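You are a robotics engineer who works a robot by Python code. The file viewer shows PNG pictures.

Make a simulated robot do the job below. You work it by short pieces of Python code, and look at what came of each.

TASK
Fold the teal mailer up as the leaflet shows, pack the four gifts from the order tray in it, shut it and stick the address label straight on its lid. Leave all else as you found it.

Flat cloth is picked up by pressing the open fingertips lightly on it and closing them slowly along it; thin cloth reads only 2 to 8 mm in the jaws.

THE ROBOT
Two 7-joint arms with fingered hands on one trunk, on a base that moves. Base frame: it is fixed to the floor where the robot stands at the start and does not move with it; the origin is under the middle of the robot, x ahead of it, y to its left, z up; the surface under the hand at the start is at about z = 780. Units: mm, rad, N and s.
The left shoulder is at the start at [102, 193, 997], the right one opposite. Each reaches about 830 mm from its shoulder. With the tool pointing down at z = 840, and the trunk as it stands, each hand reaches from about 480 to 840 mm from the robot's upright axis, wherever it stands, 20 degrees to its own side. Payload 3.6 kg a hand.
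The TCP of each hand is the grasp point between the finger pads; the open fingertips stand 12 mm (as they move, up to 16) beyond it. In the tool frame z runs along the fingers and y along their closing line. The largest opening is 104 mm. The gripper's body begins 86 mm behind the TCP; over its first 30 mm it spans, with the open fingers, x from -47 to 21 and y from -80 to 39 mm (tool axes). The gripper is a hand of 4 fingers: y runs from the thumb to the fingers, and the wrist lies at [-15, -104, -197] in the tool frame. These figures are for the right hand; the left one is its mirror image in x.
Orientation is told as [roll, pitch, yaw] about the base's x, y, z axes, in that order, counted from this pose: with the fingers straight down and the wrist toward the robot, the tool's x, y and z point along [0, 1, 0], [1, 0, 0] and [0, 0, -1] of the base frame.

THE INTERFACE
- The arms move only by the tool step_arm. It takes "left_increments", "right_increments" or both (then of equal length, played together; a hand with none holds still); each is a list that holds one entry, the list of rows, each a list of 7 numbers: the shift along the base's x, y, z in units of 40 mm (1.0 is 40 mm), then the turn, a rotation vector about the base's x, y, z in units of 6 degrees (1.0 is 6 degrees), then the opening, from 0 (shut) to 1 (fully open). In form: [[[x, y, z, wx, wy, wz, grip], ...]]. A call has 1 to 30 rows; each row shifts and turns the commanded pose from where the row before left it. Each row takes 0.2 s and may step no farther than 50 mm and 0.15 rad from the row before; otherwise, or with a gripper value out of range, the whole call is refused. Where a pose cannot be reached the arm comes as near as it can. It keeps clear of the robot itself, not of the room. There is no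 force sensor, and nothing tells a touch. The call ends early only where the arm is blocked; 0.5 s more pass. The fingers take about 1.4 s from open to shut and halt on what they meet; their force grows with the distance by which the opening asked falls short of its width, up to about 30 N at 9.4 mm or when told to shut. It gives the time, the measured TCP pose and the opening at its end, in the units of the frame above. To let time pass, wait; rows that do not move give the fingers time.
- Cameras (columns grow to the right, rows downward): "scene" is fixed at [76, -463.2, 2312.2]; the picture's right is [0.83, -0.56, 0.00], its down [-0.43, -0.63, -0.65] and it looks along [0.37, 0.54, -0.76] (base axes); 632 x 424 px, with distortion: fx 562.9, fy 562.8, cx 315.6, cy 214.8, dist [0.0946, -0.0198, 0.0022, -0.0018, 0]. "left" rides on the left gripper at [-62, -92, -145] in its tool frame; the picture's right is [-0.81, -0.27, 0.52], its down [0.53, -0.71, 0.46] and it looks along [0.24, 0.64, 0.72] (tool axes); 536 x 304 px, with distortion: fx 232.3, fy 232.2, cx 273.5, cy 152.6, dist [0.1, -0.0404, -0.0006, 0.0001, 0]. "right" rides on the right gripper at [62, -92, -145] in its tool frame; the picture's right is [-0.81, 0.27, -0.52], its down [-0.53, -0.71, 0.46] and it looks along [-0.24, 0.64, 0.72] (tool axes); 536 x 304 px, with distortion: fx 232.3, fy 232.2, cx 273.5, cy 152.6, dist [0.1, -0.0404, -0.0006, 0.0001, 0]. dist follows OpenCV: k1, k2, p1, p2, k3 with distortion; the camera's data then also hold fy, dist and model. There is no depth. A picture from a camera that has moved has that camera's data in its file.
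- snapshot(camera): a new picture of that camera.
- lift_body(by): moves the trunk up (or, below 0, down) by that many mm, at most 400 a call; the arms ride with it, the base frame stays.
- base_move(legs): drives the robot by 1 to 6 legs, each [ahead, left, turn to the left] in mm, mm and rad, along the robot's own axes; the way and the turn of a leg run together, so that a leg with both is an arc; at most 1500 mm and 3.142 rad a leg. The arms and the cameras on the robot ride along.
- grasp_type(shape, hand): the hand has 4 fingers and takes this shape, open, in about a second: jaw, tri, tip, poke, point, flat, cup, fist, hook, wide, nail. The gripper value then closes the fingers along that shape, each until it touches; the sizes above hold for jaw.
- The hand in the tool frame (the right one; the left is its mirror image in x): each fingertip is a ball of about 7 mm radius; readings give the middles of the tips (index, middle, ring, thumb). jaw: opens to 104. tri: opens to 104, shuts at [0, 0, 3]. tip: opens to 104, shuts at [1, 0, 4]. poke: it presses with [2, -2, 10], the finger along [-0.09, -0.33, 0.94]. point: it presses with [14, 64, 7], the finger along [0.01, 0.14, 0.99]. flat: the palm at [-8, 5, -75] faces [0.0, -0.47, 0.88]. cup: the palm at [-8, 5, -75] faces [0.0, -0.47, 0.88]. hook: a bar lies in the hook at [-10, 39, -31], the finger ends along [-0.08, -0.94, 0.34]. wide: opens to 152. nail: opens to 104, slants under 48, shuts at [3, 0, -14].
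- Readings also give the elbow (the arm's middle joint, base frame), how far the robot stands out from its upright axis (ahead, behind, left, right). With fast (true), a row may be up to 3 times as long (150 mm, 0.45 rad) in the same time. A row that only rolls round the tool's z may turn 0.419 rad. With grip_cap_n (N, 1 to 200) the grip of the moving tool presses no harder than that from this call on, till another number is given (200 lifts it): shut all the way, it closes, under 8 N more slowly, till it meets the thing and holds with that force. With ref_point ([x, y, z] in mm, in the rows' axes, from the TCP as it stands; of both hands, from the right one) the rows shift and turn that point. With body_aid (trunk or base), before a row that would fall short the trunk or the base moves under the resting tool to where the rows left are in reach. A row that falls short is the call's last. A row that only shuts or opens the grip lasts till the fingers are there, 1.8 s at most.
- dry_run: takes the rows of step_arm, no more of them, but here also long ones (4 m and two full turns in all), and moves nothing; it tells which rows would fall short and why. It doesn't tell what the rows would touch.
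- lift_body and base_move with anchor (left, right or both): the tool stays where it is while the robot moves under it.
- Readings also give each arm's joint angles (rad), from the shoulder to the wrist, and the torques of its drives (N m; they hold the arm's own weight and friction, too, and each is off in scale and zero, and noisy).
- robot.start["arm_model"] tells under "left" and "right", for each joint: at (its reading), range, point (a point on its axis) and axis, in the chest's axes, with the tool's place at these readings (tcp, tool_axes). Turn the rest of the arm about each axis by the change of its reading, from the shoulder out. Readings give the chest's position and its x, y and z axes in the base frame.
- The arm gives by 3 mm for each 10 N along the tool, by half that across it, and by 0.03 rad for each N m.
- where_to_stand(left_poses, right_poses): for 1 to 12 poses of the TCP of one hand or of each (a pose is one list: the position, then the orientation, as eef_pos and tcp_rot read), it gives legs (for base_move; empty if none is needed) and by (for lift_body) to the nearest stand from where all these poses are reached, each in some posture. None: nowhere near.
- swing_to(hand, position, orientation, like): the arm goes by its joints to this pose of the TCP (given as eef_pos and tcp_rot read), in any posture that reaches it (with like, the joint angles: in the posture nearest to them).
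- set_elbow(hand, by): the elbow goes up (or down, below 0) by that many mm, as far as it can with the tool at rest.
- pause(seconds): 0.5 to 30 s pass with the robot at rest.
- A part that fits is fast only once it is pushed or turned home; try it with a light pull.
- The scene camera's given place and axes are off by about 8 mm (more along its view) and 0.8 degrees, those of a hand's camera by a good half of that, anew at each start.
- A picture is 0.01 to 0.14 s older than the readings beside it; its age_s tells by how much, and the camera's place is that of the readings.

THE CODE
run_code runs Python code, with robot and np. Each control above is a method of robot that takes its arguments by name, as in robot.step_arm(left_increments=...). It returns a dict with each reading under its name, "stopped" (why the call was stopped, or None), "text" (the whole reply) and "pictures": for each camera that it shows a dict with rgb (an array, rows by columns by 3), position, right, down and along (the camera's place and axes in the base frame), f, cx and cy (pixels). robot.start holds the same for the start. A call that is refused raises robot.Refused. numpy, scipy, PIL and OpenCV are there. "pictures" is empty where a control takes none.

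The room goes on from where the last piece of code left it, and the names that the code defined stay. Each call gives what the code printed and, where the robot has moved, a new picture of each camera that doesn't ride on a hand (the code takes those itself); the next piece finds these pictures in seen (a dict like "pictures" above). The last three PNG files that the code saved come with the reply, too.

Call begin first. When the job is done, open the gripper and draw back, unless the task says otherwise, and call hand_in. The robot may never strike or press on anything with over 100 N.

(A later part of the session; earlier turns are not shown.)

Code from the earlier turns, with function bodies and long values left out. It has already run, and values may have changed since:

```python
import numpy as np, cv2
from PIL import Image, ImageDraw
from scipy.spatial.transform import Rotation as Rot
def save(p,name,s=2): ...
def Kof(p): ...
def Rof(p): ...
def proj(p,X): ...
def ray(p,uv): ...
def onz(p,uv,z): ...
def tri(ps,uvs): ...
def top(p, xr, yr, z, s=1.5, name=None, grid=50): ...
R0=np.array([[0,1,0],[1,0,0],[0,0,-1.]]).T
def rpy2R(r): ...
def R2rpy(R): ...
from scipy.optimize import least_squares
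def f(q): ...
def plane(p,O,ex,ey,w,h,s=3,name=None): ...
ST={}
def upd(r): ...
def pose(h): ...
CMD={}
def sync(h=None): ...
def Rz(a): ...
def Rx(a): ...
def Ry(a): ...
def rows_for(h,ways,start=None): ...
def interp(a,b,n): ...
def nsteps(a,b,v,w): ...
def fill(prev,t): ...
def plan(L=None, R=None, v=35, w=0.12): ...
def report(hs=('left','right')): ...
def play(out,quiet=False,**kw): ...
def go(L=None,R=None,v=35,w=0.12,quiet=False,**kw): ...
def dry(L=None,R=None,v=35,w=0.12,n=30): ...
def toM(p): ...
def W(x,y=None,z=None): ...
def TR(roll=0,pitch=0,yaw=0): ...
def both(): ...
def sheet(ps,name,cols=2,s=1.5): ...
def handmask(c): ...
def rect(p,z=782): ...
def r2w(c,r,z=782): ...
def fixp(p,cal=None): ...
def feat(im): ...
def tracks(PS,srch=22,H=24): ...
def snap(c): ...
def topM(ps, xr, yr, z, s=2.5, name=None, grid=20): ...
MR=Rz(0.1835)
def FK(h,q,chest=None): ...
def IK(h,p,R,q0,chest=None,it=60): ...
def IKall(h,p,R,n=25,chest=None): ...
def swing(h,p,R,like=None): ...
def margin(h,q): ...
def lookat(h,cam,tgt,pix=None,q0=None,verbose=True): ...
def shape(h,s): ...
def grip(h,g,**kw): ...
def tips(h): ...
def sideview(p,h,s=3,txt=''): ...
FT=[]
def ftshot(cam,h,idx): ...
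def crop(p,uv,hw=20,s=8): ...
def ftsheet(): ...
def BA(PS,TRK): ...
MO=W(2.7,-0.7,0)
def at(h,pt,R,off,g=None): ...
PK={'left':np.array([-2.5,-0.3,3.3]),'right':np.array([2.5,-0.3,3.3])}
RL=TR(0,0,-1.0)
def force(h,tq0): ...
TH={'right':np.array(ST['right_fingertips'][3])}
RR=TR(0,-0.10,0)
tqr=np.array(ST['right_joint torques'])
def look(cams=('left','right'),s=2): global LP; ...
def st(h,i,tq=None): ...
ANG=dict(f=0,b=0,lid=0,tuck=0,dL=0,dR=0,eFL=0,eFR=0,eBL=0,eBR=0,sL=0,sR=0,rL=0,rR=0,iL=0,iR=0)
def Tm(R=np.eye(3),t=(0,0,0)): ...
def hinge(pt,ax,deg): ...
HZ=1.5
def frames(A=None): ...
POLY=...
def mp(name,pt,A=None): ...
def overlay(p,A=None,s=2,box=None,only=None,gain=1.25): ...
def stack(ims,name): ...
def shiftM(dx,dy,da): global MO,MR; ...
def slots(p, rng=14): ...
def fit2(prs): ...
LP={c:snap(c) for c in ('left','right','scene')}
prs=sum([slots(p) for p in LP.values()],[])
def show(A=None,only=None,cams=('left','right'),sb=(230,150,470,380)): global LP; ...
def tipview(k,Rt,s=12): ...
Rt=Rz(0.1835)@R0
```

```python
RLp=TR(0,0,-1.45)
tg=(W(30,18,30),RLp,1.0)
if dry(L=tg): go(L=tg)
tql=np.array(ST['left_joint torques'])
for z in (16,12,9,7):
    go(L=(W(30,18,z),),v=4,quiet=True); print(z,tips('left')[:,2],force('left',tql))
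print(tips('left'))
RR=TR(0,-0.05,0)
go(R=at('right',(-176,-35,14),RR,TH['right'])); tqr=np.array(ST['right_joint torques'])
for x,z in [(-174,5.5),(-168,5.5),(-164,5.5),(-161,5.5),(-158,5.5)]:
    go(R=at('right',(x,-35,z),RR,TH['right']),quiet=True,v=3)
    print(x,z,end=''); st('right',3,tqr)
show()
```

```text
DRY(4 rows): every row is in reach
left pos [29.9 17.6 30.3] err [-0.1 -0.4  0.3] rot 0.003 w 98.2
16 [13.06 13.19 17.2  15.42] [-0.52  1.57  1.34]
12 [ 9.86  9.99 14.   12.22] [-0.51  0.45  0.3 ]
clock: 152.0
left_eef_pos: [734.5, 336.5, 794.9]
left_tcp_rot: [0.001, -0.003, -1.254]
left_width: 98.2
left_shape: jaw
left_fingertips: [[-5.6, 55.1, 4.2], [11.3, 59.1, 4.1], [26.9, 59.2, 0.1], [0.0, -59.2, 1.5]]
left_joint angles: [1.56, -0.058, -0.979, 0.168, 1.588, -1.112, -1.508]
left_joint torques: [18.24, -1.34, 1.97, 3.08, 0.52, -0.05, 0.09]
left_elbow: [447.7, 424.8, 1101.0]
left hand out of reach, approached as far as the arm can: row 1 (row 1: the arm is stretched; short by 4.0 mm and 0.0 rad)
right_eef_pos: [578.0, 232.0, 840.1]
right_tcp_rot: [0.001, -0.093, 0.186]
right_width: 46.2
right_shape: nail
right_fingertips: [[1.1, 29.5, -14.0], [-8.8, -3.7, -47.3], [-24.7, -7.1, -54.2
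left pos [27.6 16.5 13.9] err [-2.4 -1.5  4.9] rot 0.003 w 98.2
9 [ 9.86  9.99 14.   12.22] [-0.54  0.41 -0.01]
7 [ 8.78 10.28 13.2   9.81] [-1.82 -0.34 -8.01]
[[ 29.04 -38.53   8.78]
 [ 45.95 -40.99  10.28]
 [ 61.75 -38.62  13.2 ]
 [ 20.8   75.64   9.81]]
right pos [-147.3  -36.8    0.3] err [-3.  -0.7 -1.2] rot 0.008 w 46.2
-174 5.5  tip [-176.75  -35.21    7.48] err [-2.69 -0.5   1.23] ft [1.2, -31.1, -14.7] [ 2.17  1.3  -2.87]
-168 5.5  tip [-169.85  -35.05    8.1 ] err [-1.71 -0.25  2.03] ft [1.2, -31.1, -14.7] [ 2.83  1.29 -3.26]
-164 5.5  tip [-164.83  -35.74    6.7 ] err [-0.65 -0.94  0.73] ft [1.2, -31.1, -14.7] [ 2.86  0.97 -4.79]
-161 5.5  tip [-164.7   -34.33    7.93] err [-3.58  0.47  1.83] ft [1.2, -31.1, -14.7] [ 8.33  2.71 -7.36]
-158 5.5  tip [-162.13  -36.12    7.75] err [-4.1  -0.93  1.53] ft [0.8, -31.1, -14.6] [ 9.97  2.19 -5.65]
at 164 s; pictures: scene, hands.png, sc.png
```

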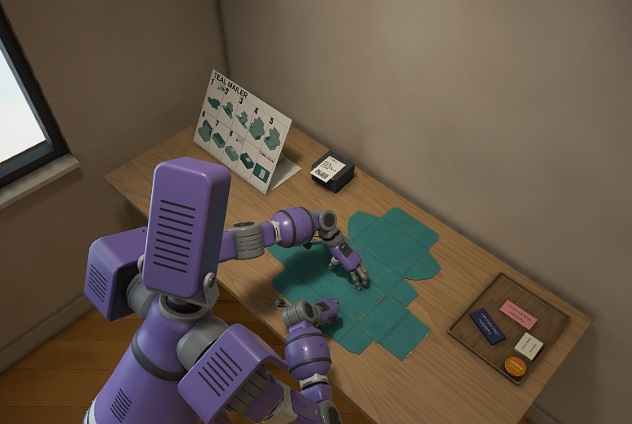

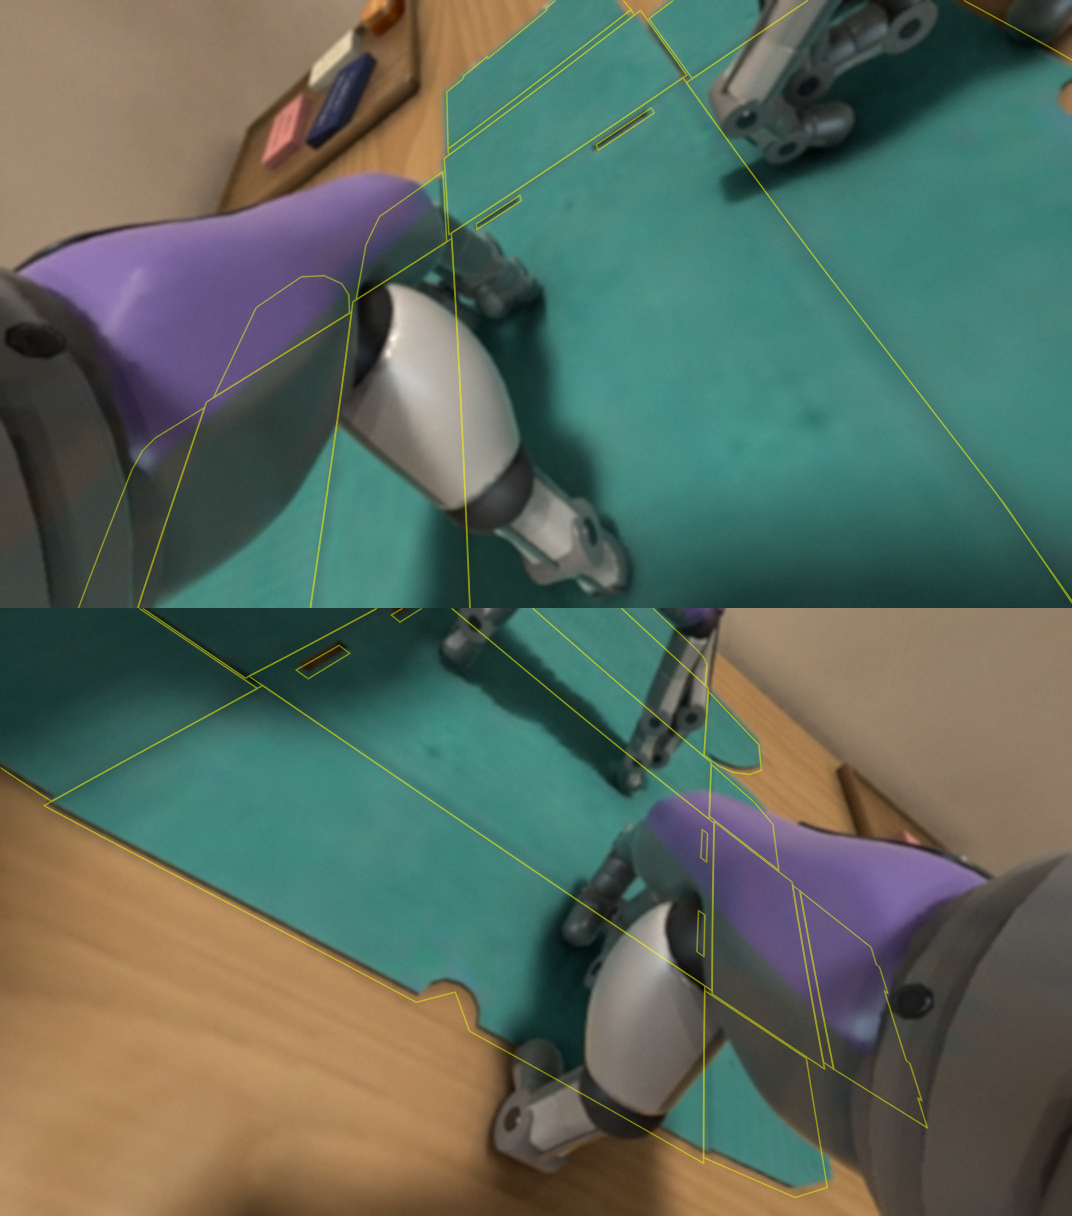

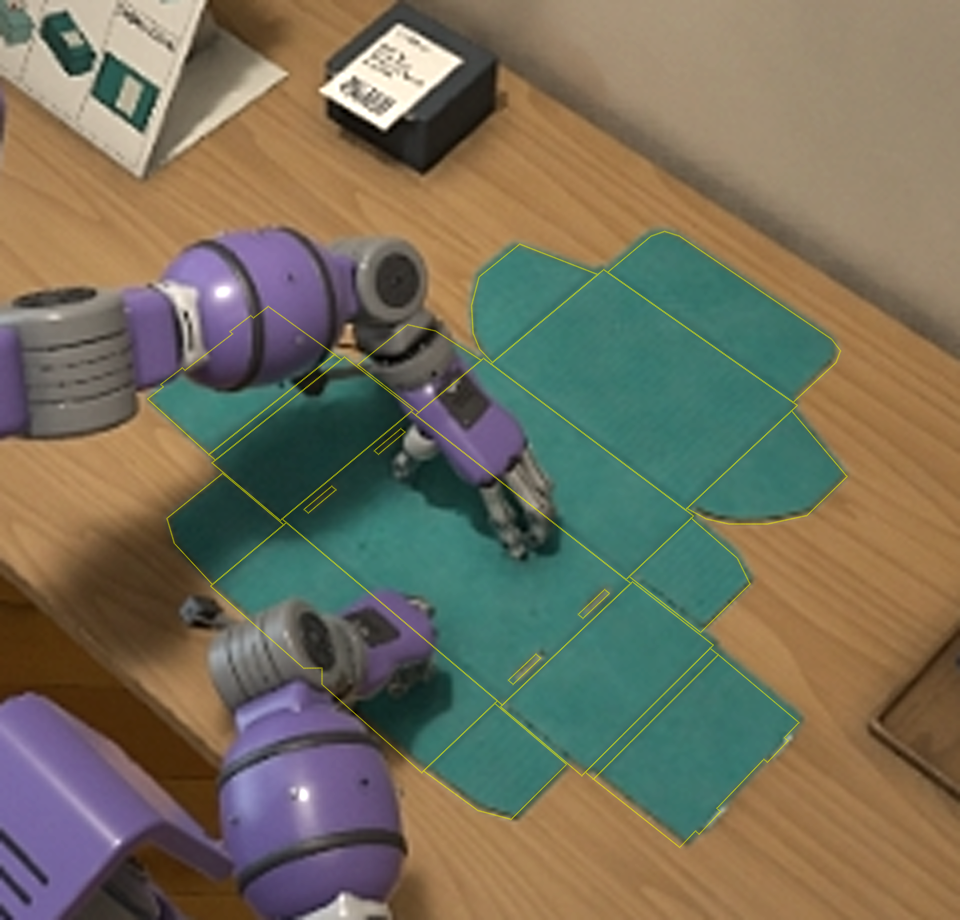

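```python
for x,z in [(-158,9),(-157.5,13),(-156.5,18)]:
    go(R=at('right',(x,-35,z),RR,TH['right']),quiet=True,v=2)
    print(x,z,end=''); st('right',3,tqr)
show()
```

```text
-158 9  tip [-160.67  -36.      8.63] err [-3.47 -0.85 -0.97] ft [0.8, -30.2, -14.6] [ 4.79  0.92 -1.11]
-157.5 13  tip [-160.37  -36.4    15.03] err [-2.36 -1.48  0.53] ft [1.0, -31.5, -15.5] [5.88 0.93 0.16]
-156.5 18  tip [-157.73  -35.02   19.54] err [-2.23 -0.38  0.83] ft [1.3, -30.0, -14.7] [ 5.09  2.53 -1.98]
at 171 s; pictures: scene, hands.png, sc.png
```

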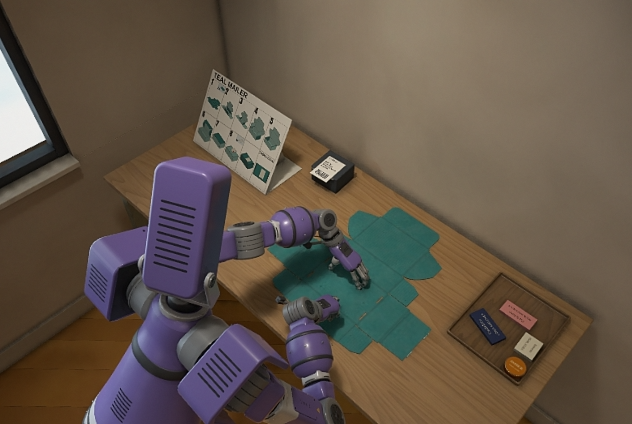

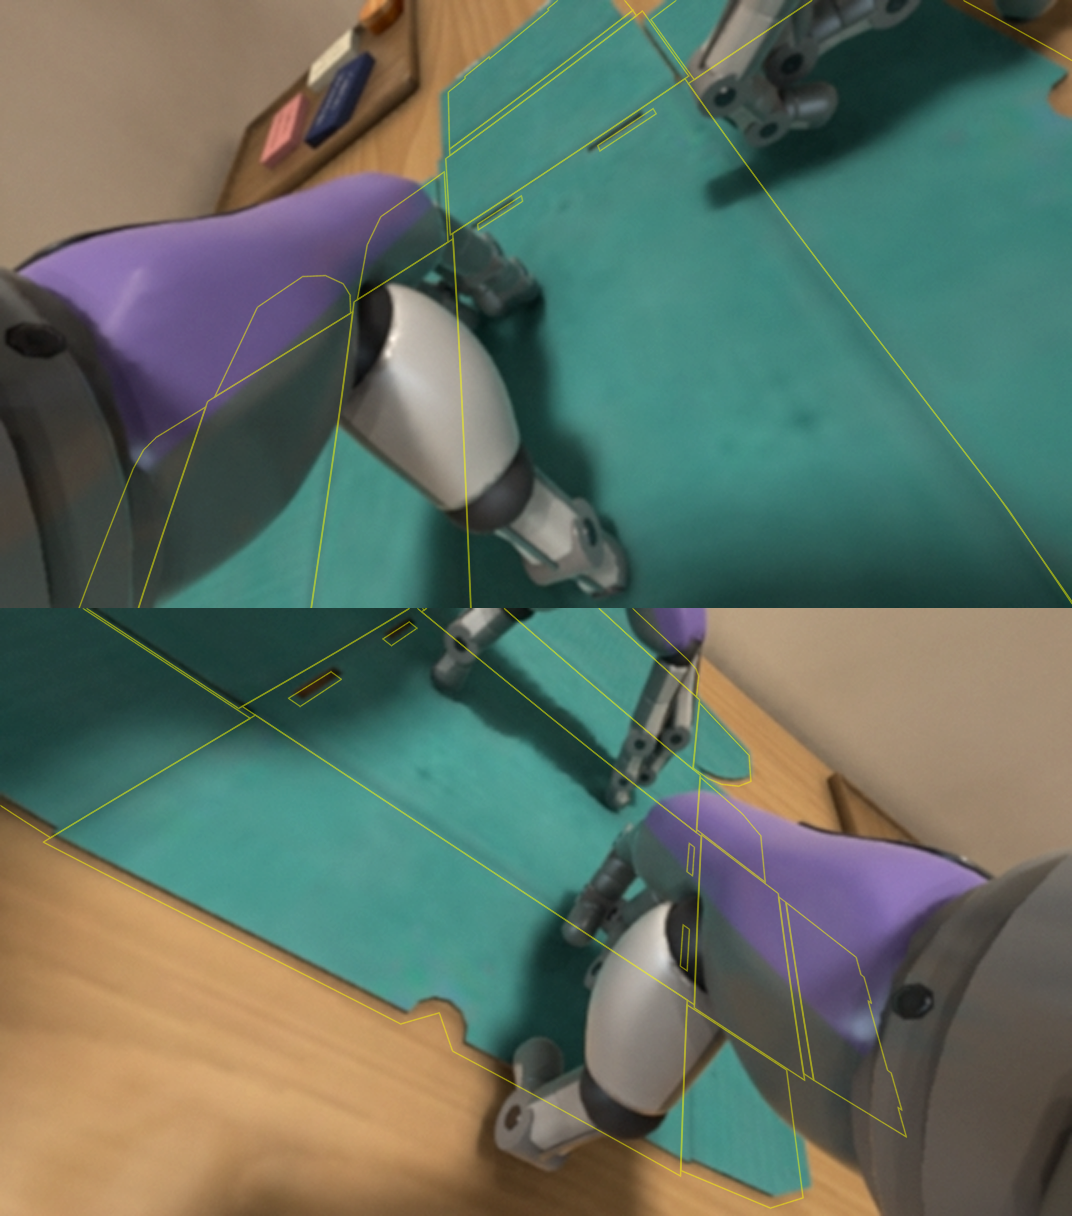

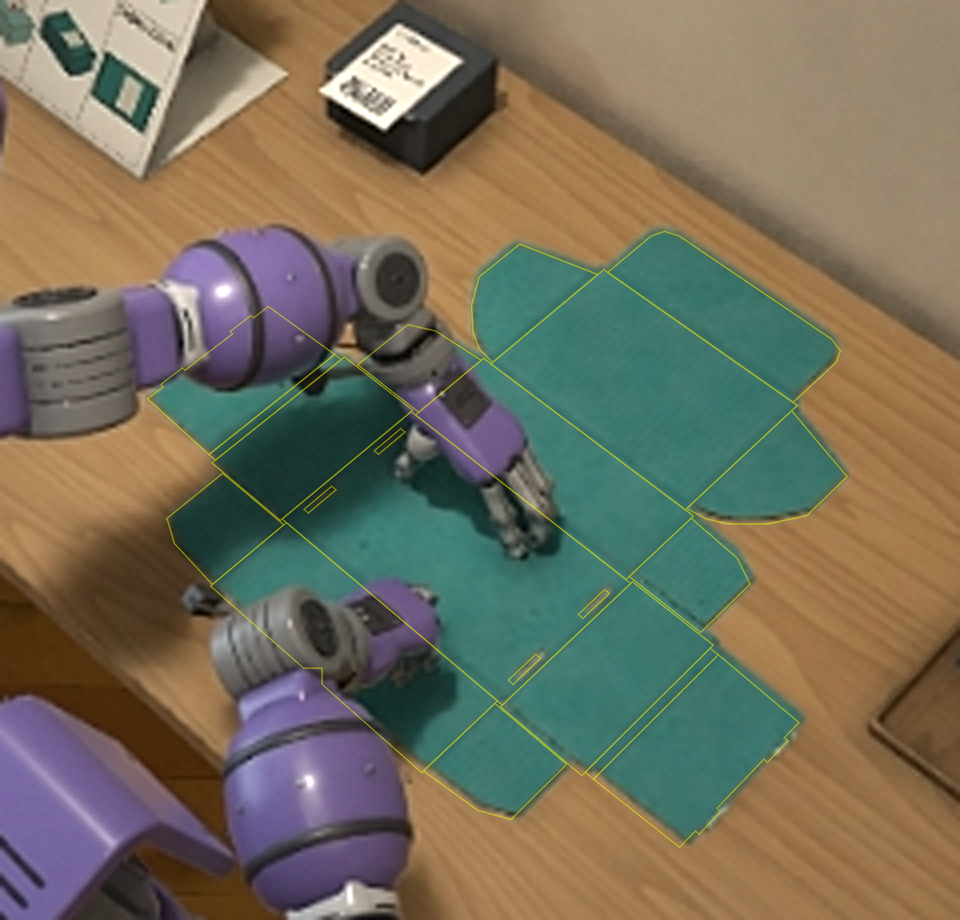

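```python
for x,z in [(-154,26),(-150,35)]:
    go(R=at('right',(x,-35,z),RR,TH['right']),quiet=True,v=2)
    print(x,z,end=''); st('right',3,tqr)
show()
```

```text
-154 26  tip [-153.54  -35.11   26.8 ] err [-0.57 -0.48  0.03] ft [1.3, -30.0, -14.7] [ 5.24  2.7  -1.95]
-150 35  tip [-149.71  -34.67   36.44] err [-0.71 -0.02  0.73] ft [1.3, -30.0, -14.7] [ 4.02  2.01 -0.45]
at 176 s; pictures: scene, hands.png, sc.png
```

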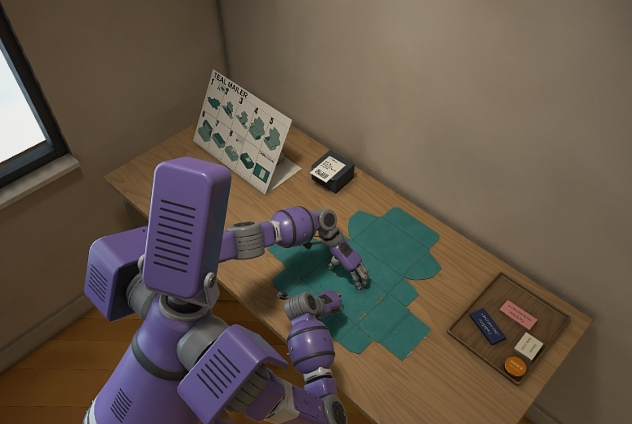

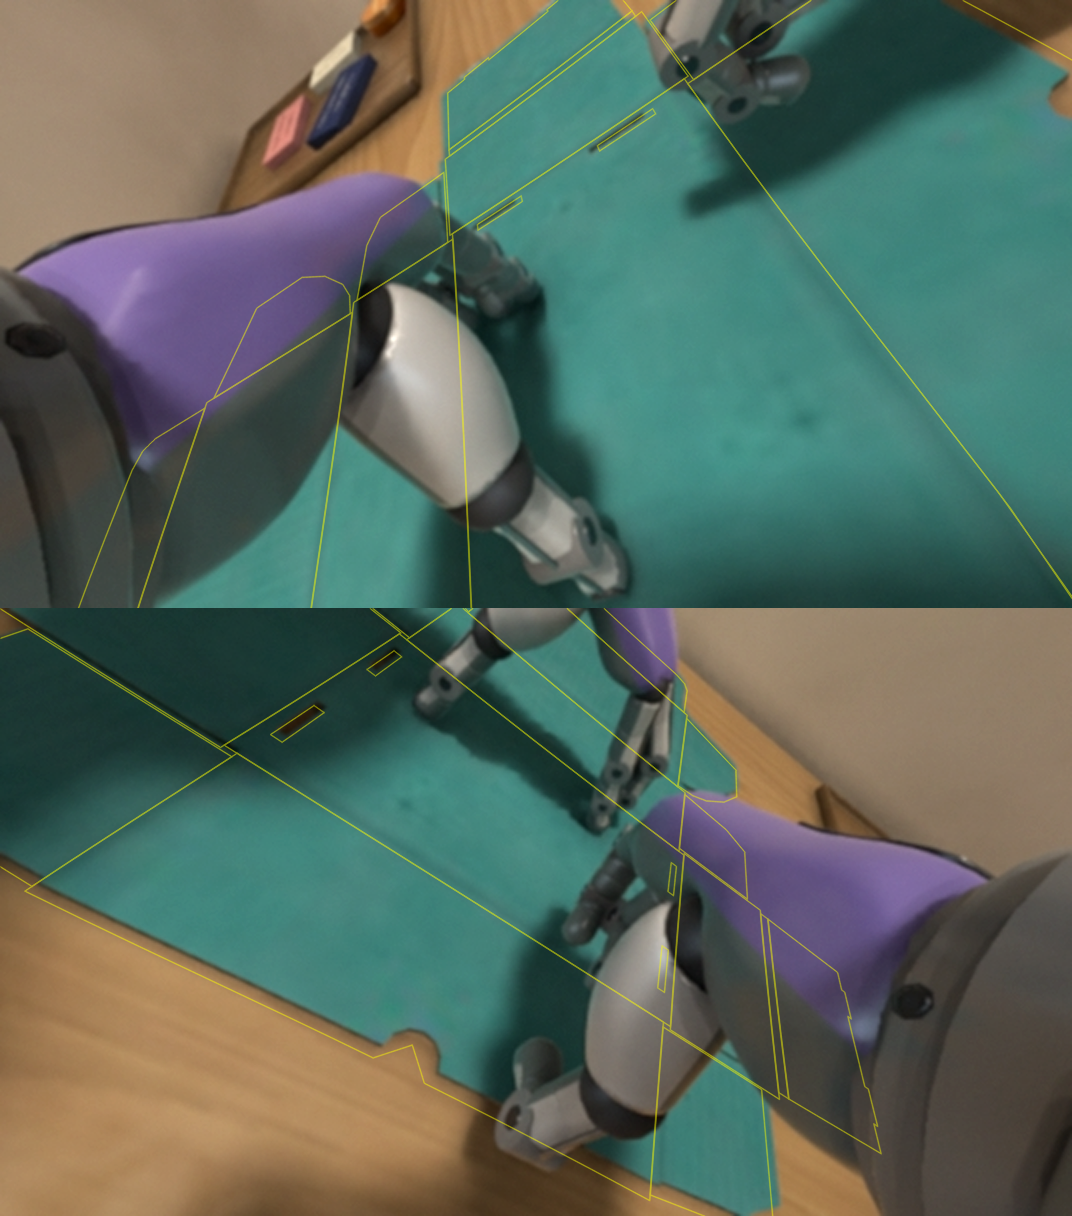

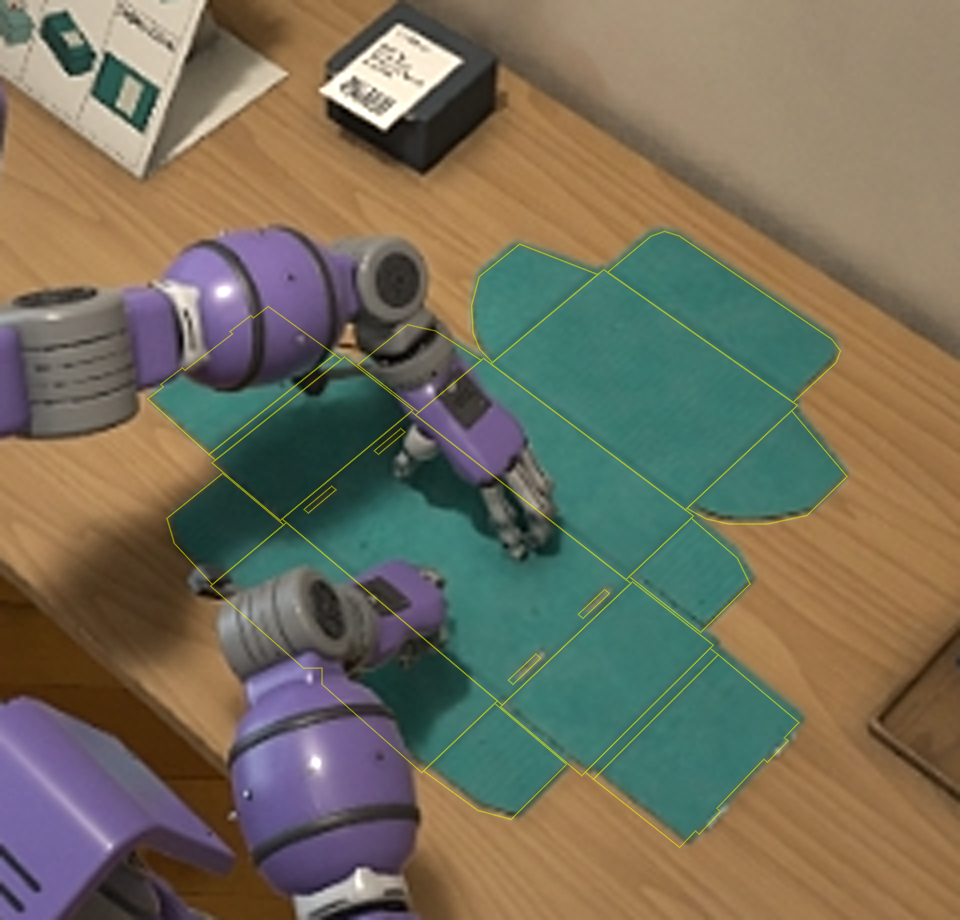

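```python
def play(out,quiet=False,**kw):
    n=len(next(iter(out.values()))); 
    for i in range(0,n,30):
        args={k+'_increments':[rows_for(k,out[k][i:i+30])] for k in out}
        r=upd(robot.step_arm(**args,**kw))
        for k in out: CMD[k]=out[k][i:i+30][-1]
        bad=r.get('stopped') or 'short' in r['text']
        if bad:
            print('!!',[l for l in r['text'].split('\n') if ('short' in l or 'block' in l or 'stop' in l)]); report(list(out))
            for k in out: sync(k)
            return False
    if not quiet: report(list(out))
    return True
go(L=(W(20,40,60),),R=(W(-120,-90,70),))
shape('right','jaw')
go(L=(W(-10,110,70),TR(0,0,-0.3)),R=(W(-10,-110,70),TR(0,0,0.3)))
S=snap('scene'); topM(S,(-400,100),(-450,450),781,1.8,'top.png',50);
```

```text
left pos [17.8 41.3 61.1] err [-2.2  1.3  1.1] rot 0.003 w 96.9
right pos [-121.3  -89.5   70. ] err [-1.3  0.5  0. ] rot 0.004 w 45.5
left pos [-10.7 111.1  70.1] err [-0.7  1.1  0.1] rot 0.006 w 96.9
right pos [ -10.5 -109.6   70.4] err [-0.5  0.4  0.4] rot 0.003 w 96.6
at 185 s; pictures: scene, top.png
```

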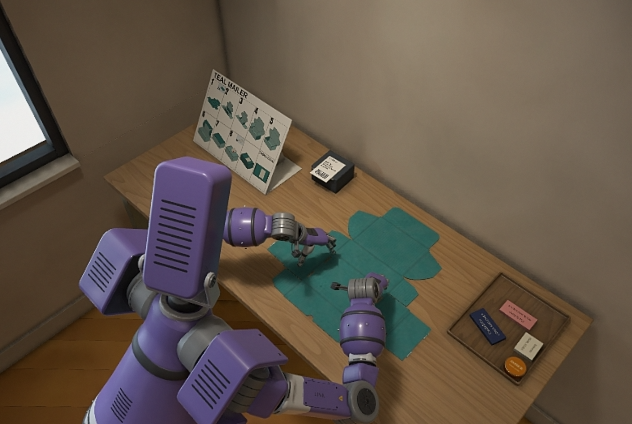

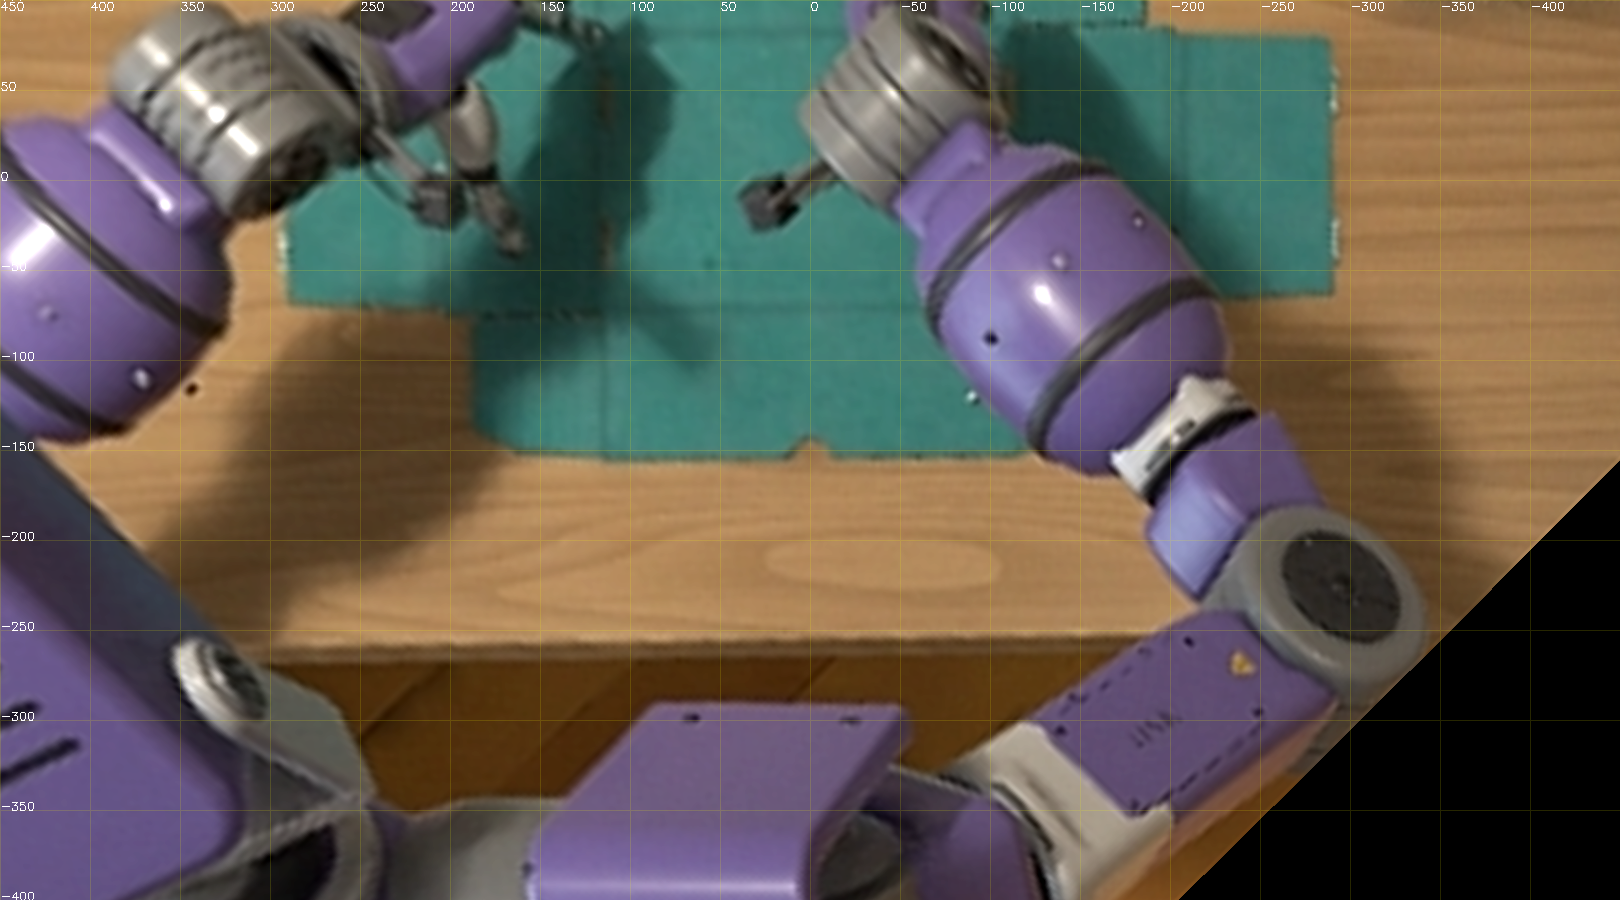

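```python
go(L=(W(10,110,20),),R=(W(10,-110,20),),quiet=True)
go(L=(W(10,110,9),),R=(W(10,-110,9),),v=4)
print(tips('left')[:,2],tips('right')[:,2])
go(L=(W(-132,110,9),),R=(W(-132,-110,9),),v=10)
go(L=(W(-132,130,100),),R=(W(-132,-130,100),),v=15)
shiftM(-136,0,0.012)
LP={c:snap(c) for c in ('left','right','scene')}
prs=sum([slots(p) for p in LP.values()],[]); print(prs)
if len(prs)>1: shiftM(*fit2(prs))
show(sb=(210,170,450,400))
```

```text
left pos [  9.6 110.3  13.1] err [-0.4  0.3  4.1] rot 0.011 w 96.4
right pos [   9.5 -109.2   13.1] err [-0.5  0.8  4.1] rot 0.009 w 96.1
[10.28 10.6  13.69 11.56] [10.54  9.22 13.39 11.13]
left pos [-132.2  110.1   13.1] err [-0.2  0.1  4.1] rot 0.011 w 96.2
right pos [-131.8 -109.5   12.7] err [0.2 0.5 3.7] rot 0.015 w 95.6
left pos [-133.8  131.2  101.2] err [-1.8  1.2  1.2] rot 0.006 w 96.8
right pos [-132.7 -129.   101. ] err [-0.7  1.   1. ] rot 0.006 w 95.7
M: [577.16 288.55 781.  ] 0.20704621318276092
[]
at 201 s; pictures: scene, hands.png, sc.png
```

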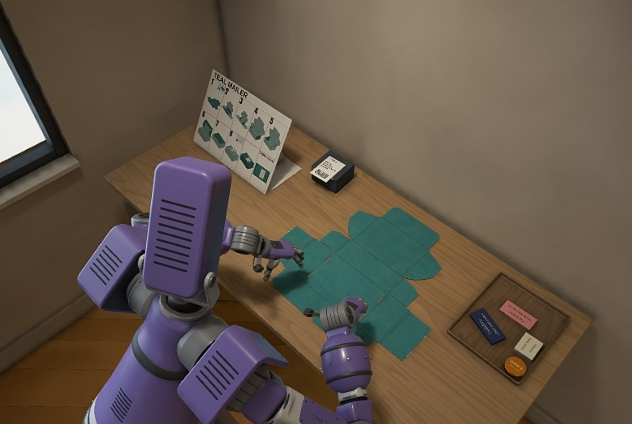

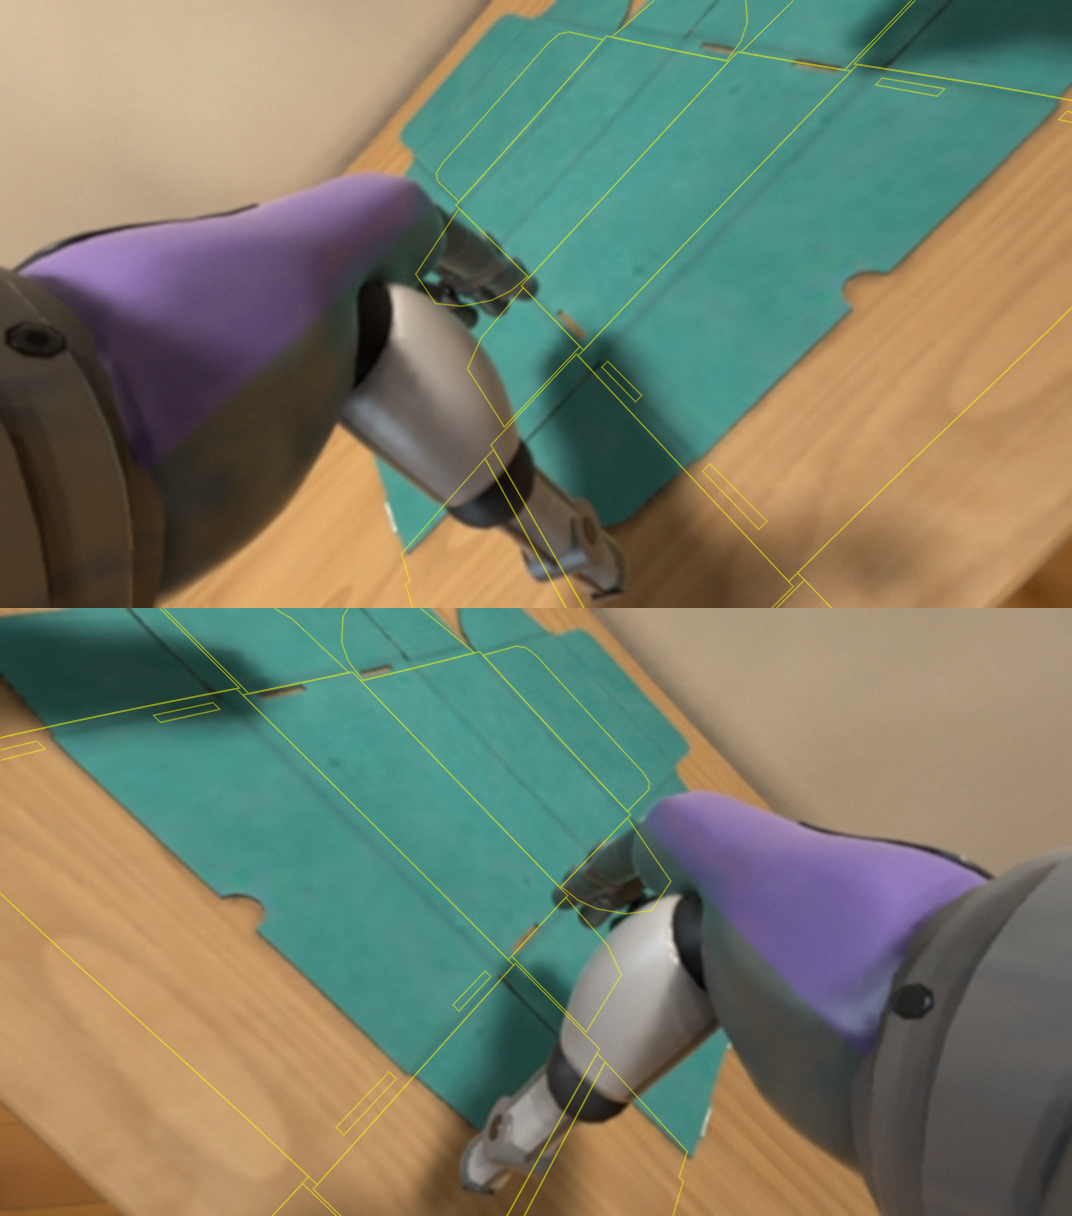

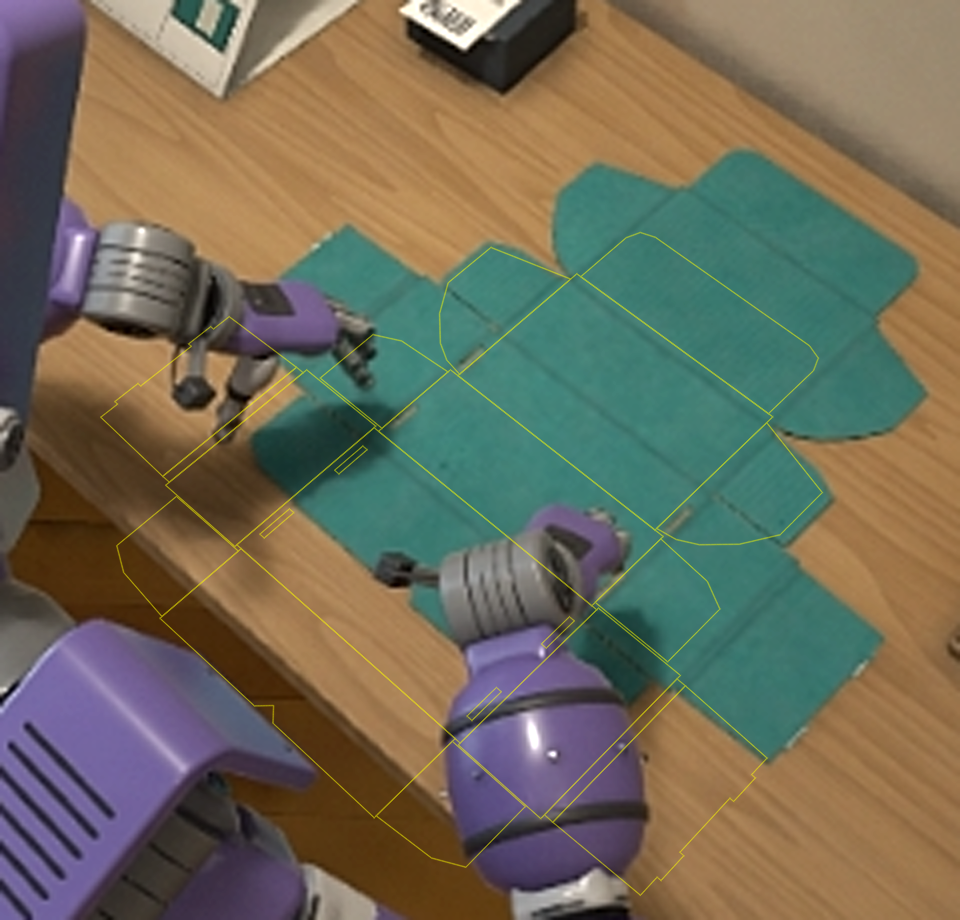

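```python
shiftM(140,0,0)
LP={c:snap(c) for c in ('left','right','scene')}
prs=sum([slots(p) for p in LP.values()],[]); shiftM(*fit2(prs))
shape('left','poke'); shape('right','poke')
upd(robot.pause(seconds=0.5)); print(ST['left_fingertips'],ST['right_fingertips'])
RL=TR(0,0,0); RR=TR(0,0,0)
L=at('left',(98,235,40),RL,PK['left']); R=at('right',(98,-235,40),RR,PK['right'])
if dry(L=L,R=R): go(L=L,R=R)
go(L=at('left',(96,235,7.5),RL,PK['left']),R=at('right',(96,-235,7.5),RR,PK['right']),v=8); print(tips('left')[0],tips('right')[0])
go(L=at('left',(50,235,7),RL,PK['left']),R=at('right',(50,-235,7),RR,PK['right']),v=6); print(tips('left')[0],tips('right')[0])
show(sb=(210,170,450,400))
```

```text
M: [714.17 317.33 781.  ] 0.20704621318276092
fit [-0.26 -0.69] -0.0032 res [ 0.06  3.35  0.06  2.94 -0.9  -0.98 -0.24 -0.72  0.1  -0.98 -0.28  2.02  3.43 -1.39]
M: [714.06 316.61 781.  ] 0.2038722497732446
[[-3.3, -1.6, 2.3], [8.5, -3.8, -46.6], [24.8, -6.7, -55.0], [-6.0, -2.7, -40.7]] [[2.7, 1.1, 2.9], [-8.8, -3.3, -47.1], [-24.8, -6.7, -55.0], [5.4, -2.6, -41.0]]
DRY(8 rows): every row is in reach
left pos [ 95.8 239.3  45. ] err [-2.5  1.8  1.7] rot 0.007 w 0.1
right pos [  96.  -236.9   44.2] err [-2.3  0.6  0.9] rot 0.010 w 0.0
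left pos [ 94.2 238.7  11.7] err [-2.1  1.2  0.9] rot 0.008 w 0.1
right pos [  95.6 -237.     9.5] err [-0.7  0.5 -1.3] rot 0.009 w 0.0
[ 92.61 235.38   9.38] [  96.53 -234.7     6.38]
left pos [ 49.6 238.3  11.9] err [-0.7  0.8  1.6] rot 0.007 w 0.1
right pos [  50.3 -237.8   11.2] err [ 0.  -0.3  0.9] rot 0.008 w 0.0
[ 51.01 236.51   8.29] [  50.63 -235.35    8.28]
at 215 s; pictures: scene, hands.png, sc.png
```

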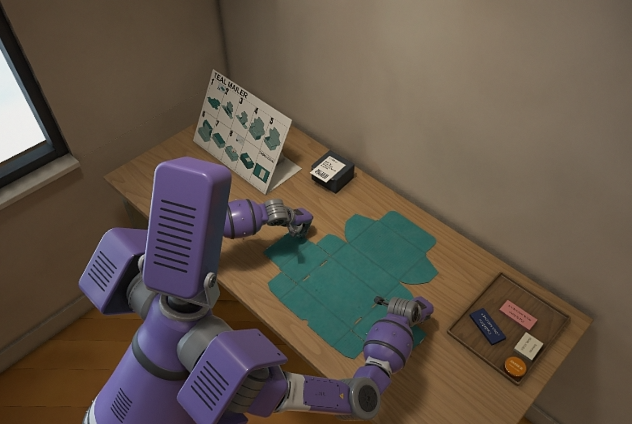

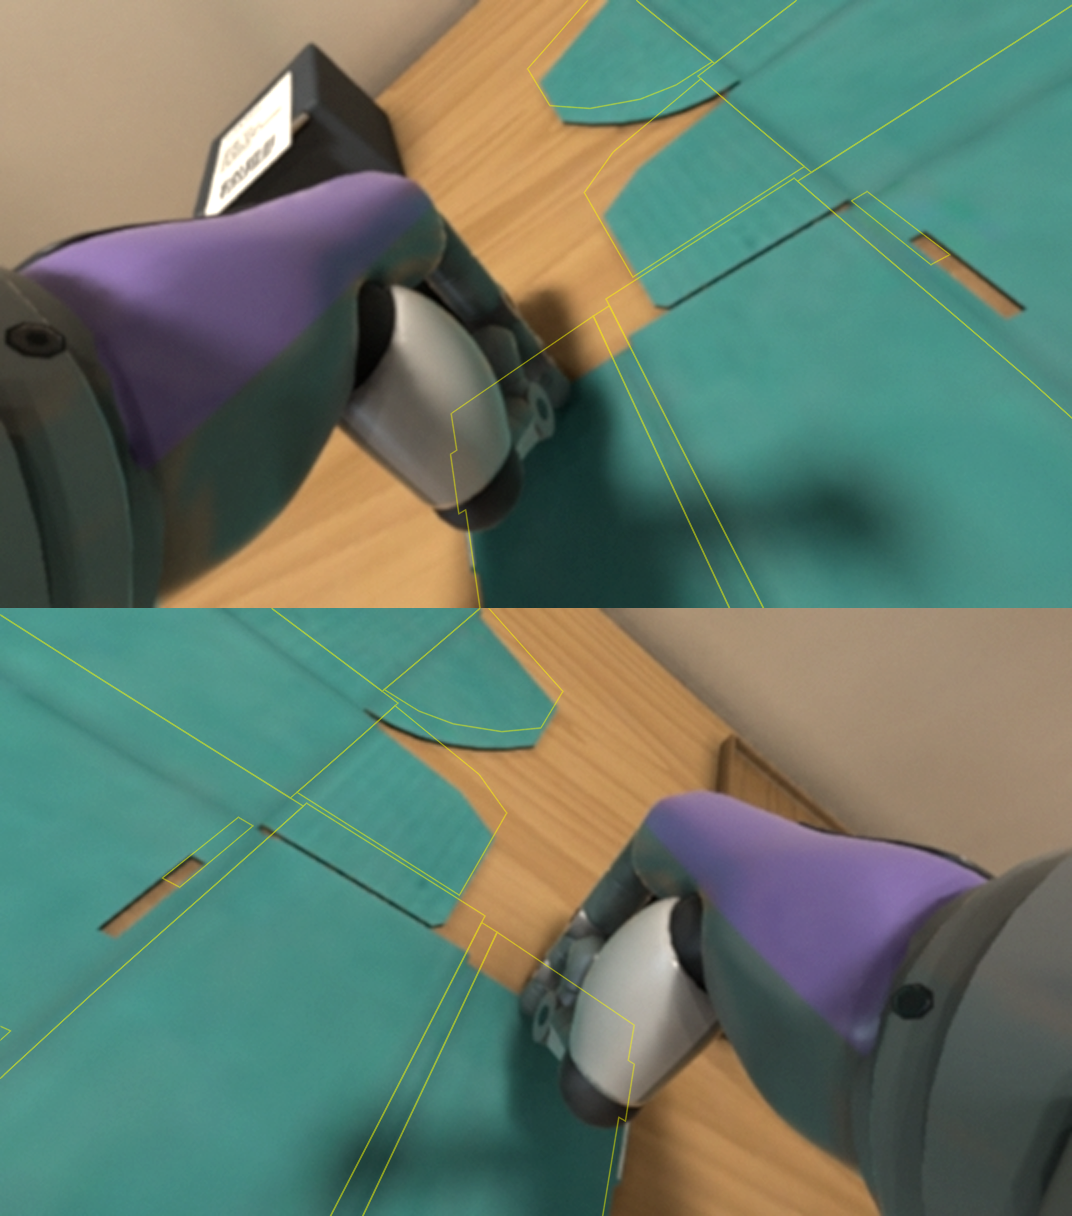

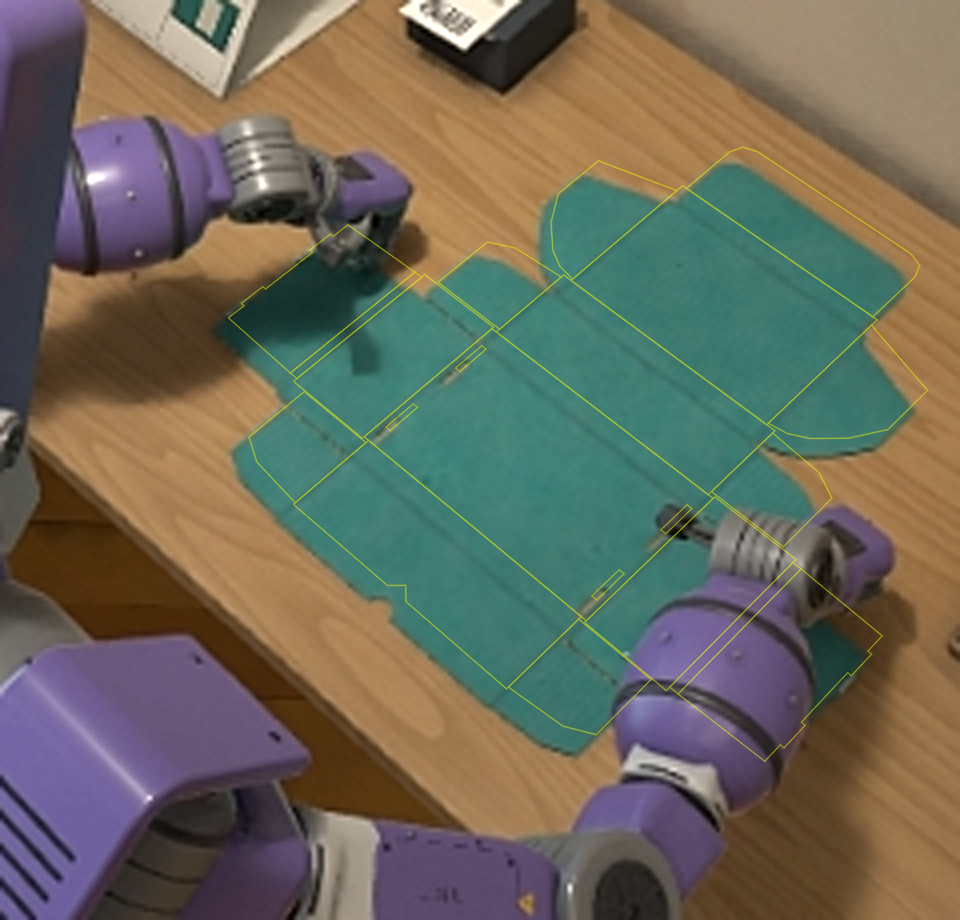

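```python
go(L=at('left',(50,235,6),RL,PK['left']),R=at('right',(50,-235,6),RR,PK['right']),v=6,quiet=True)
go(L=at('left',(-68,235,6),RL,PK['left']),R=at('right',(-68,-235,6),RR,PK['right']),v=6); print(tips('left')[0],tips('right')[0])
go(L=[at('left',(-60,235,12),RL,PK['left']),at('left',(-100,200,110),RL,PK['left'])],R=[at('right',(-60,-235,12),RR,PK['right']),at('right',(-100,-200,110),RR,PK['right'])],v=15)
shiftM(-143,0,0)
def refit(rng=14):
    global LP
    LP={c:snap(c) for c in ('left','right','scene')}
    prs=sum([slots(LP[c],rng) for c in ('left','right')],[])
    if len(prs)<3: prs+=slots(LP['scene'],rng)
    print(len(prs),'slots')
    if len(prs)>1: shiftM(*fit2(prs))
refit()
SB=(200,170,440,400)
show(sb=SB)
```

```text
left pos [-69.2 237.4  11.9] err [-1.5 -0.1  2.6] rot 0.005 w 0.1
right pos [ -69.4 -237.6    9.8] err [-1.7 -0.1  0.5] rot 0.008 w 0.0
[-67.84 235.63   8.29] [ -71.5  -234.99    7.58]
left pos [-101.3  202.5  113.7] err [-1.6 -0.   0.4] rot 0.005 w 0.1
right pos [-100.1 -202.2  112.8] err [-0.4  0.3 -0.5] rot 0.008 w 0.0
M: [574.02 287.66 781.  ] 0.2038722497732446
5 slots
fit [3.24 0.24] -0.0101 res [ 0.03  0.65  0.44  0.67  0.36 -1.68 -0.3  -1.85 -0.55  0.83]
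M: [577.15 288.55 781.  ] 0.19377040720641397
at 222 s; pictures: scene, hands.png, sc.png
```

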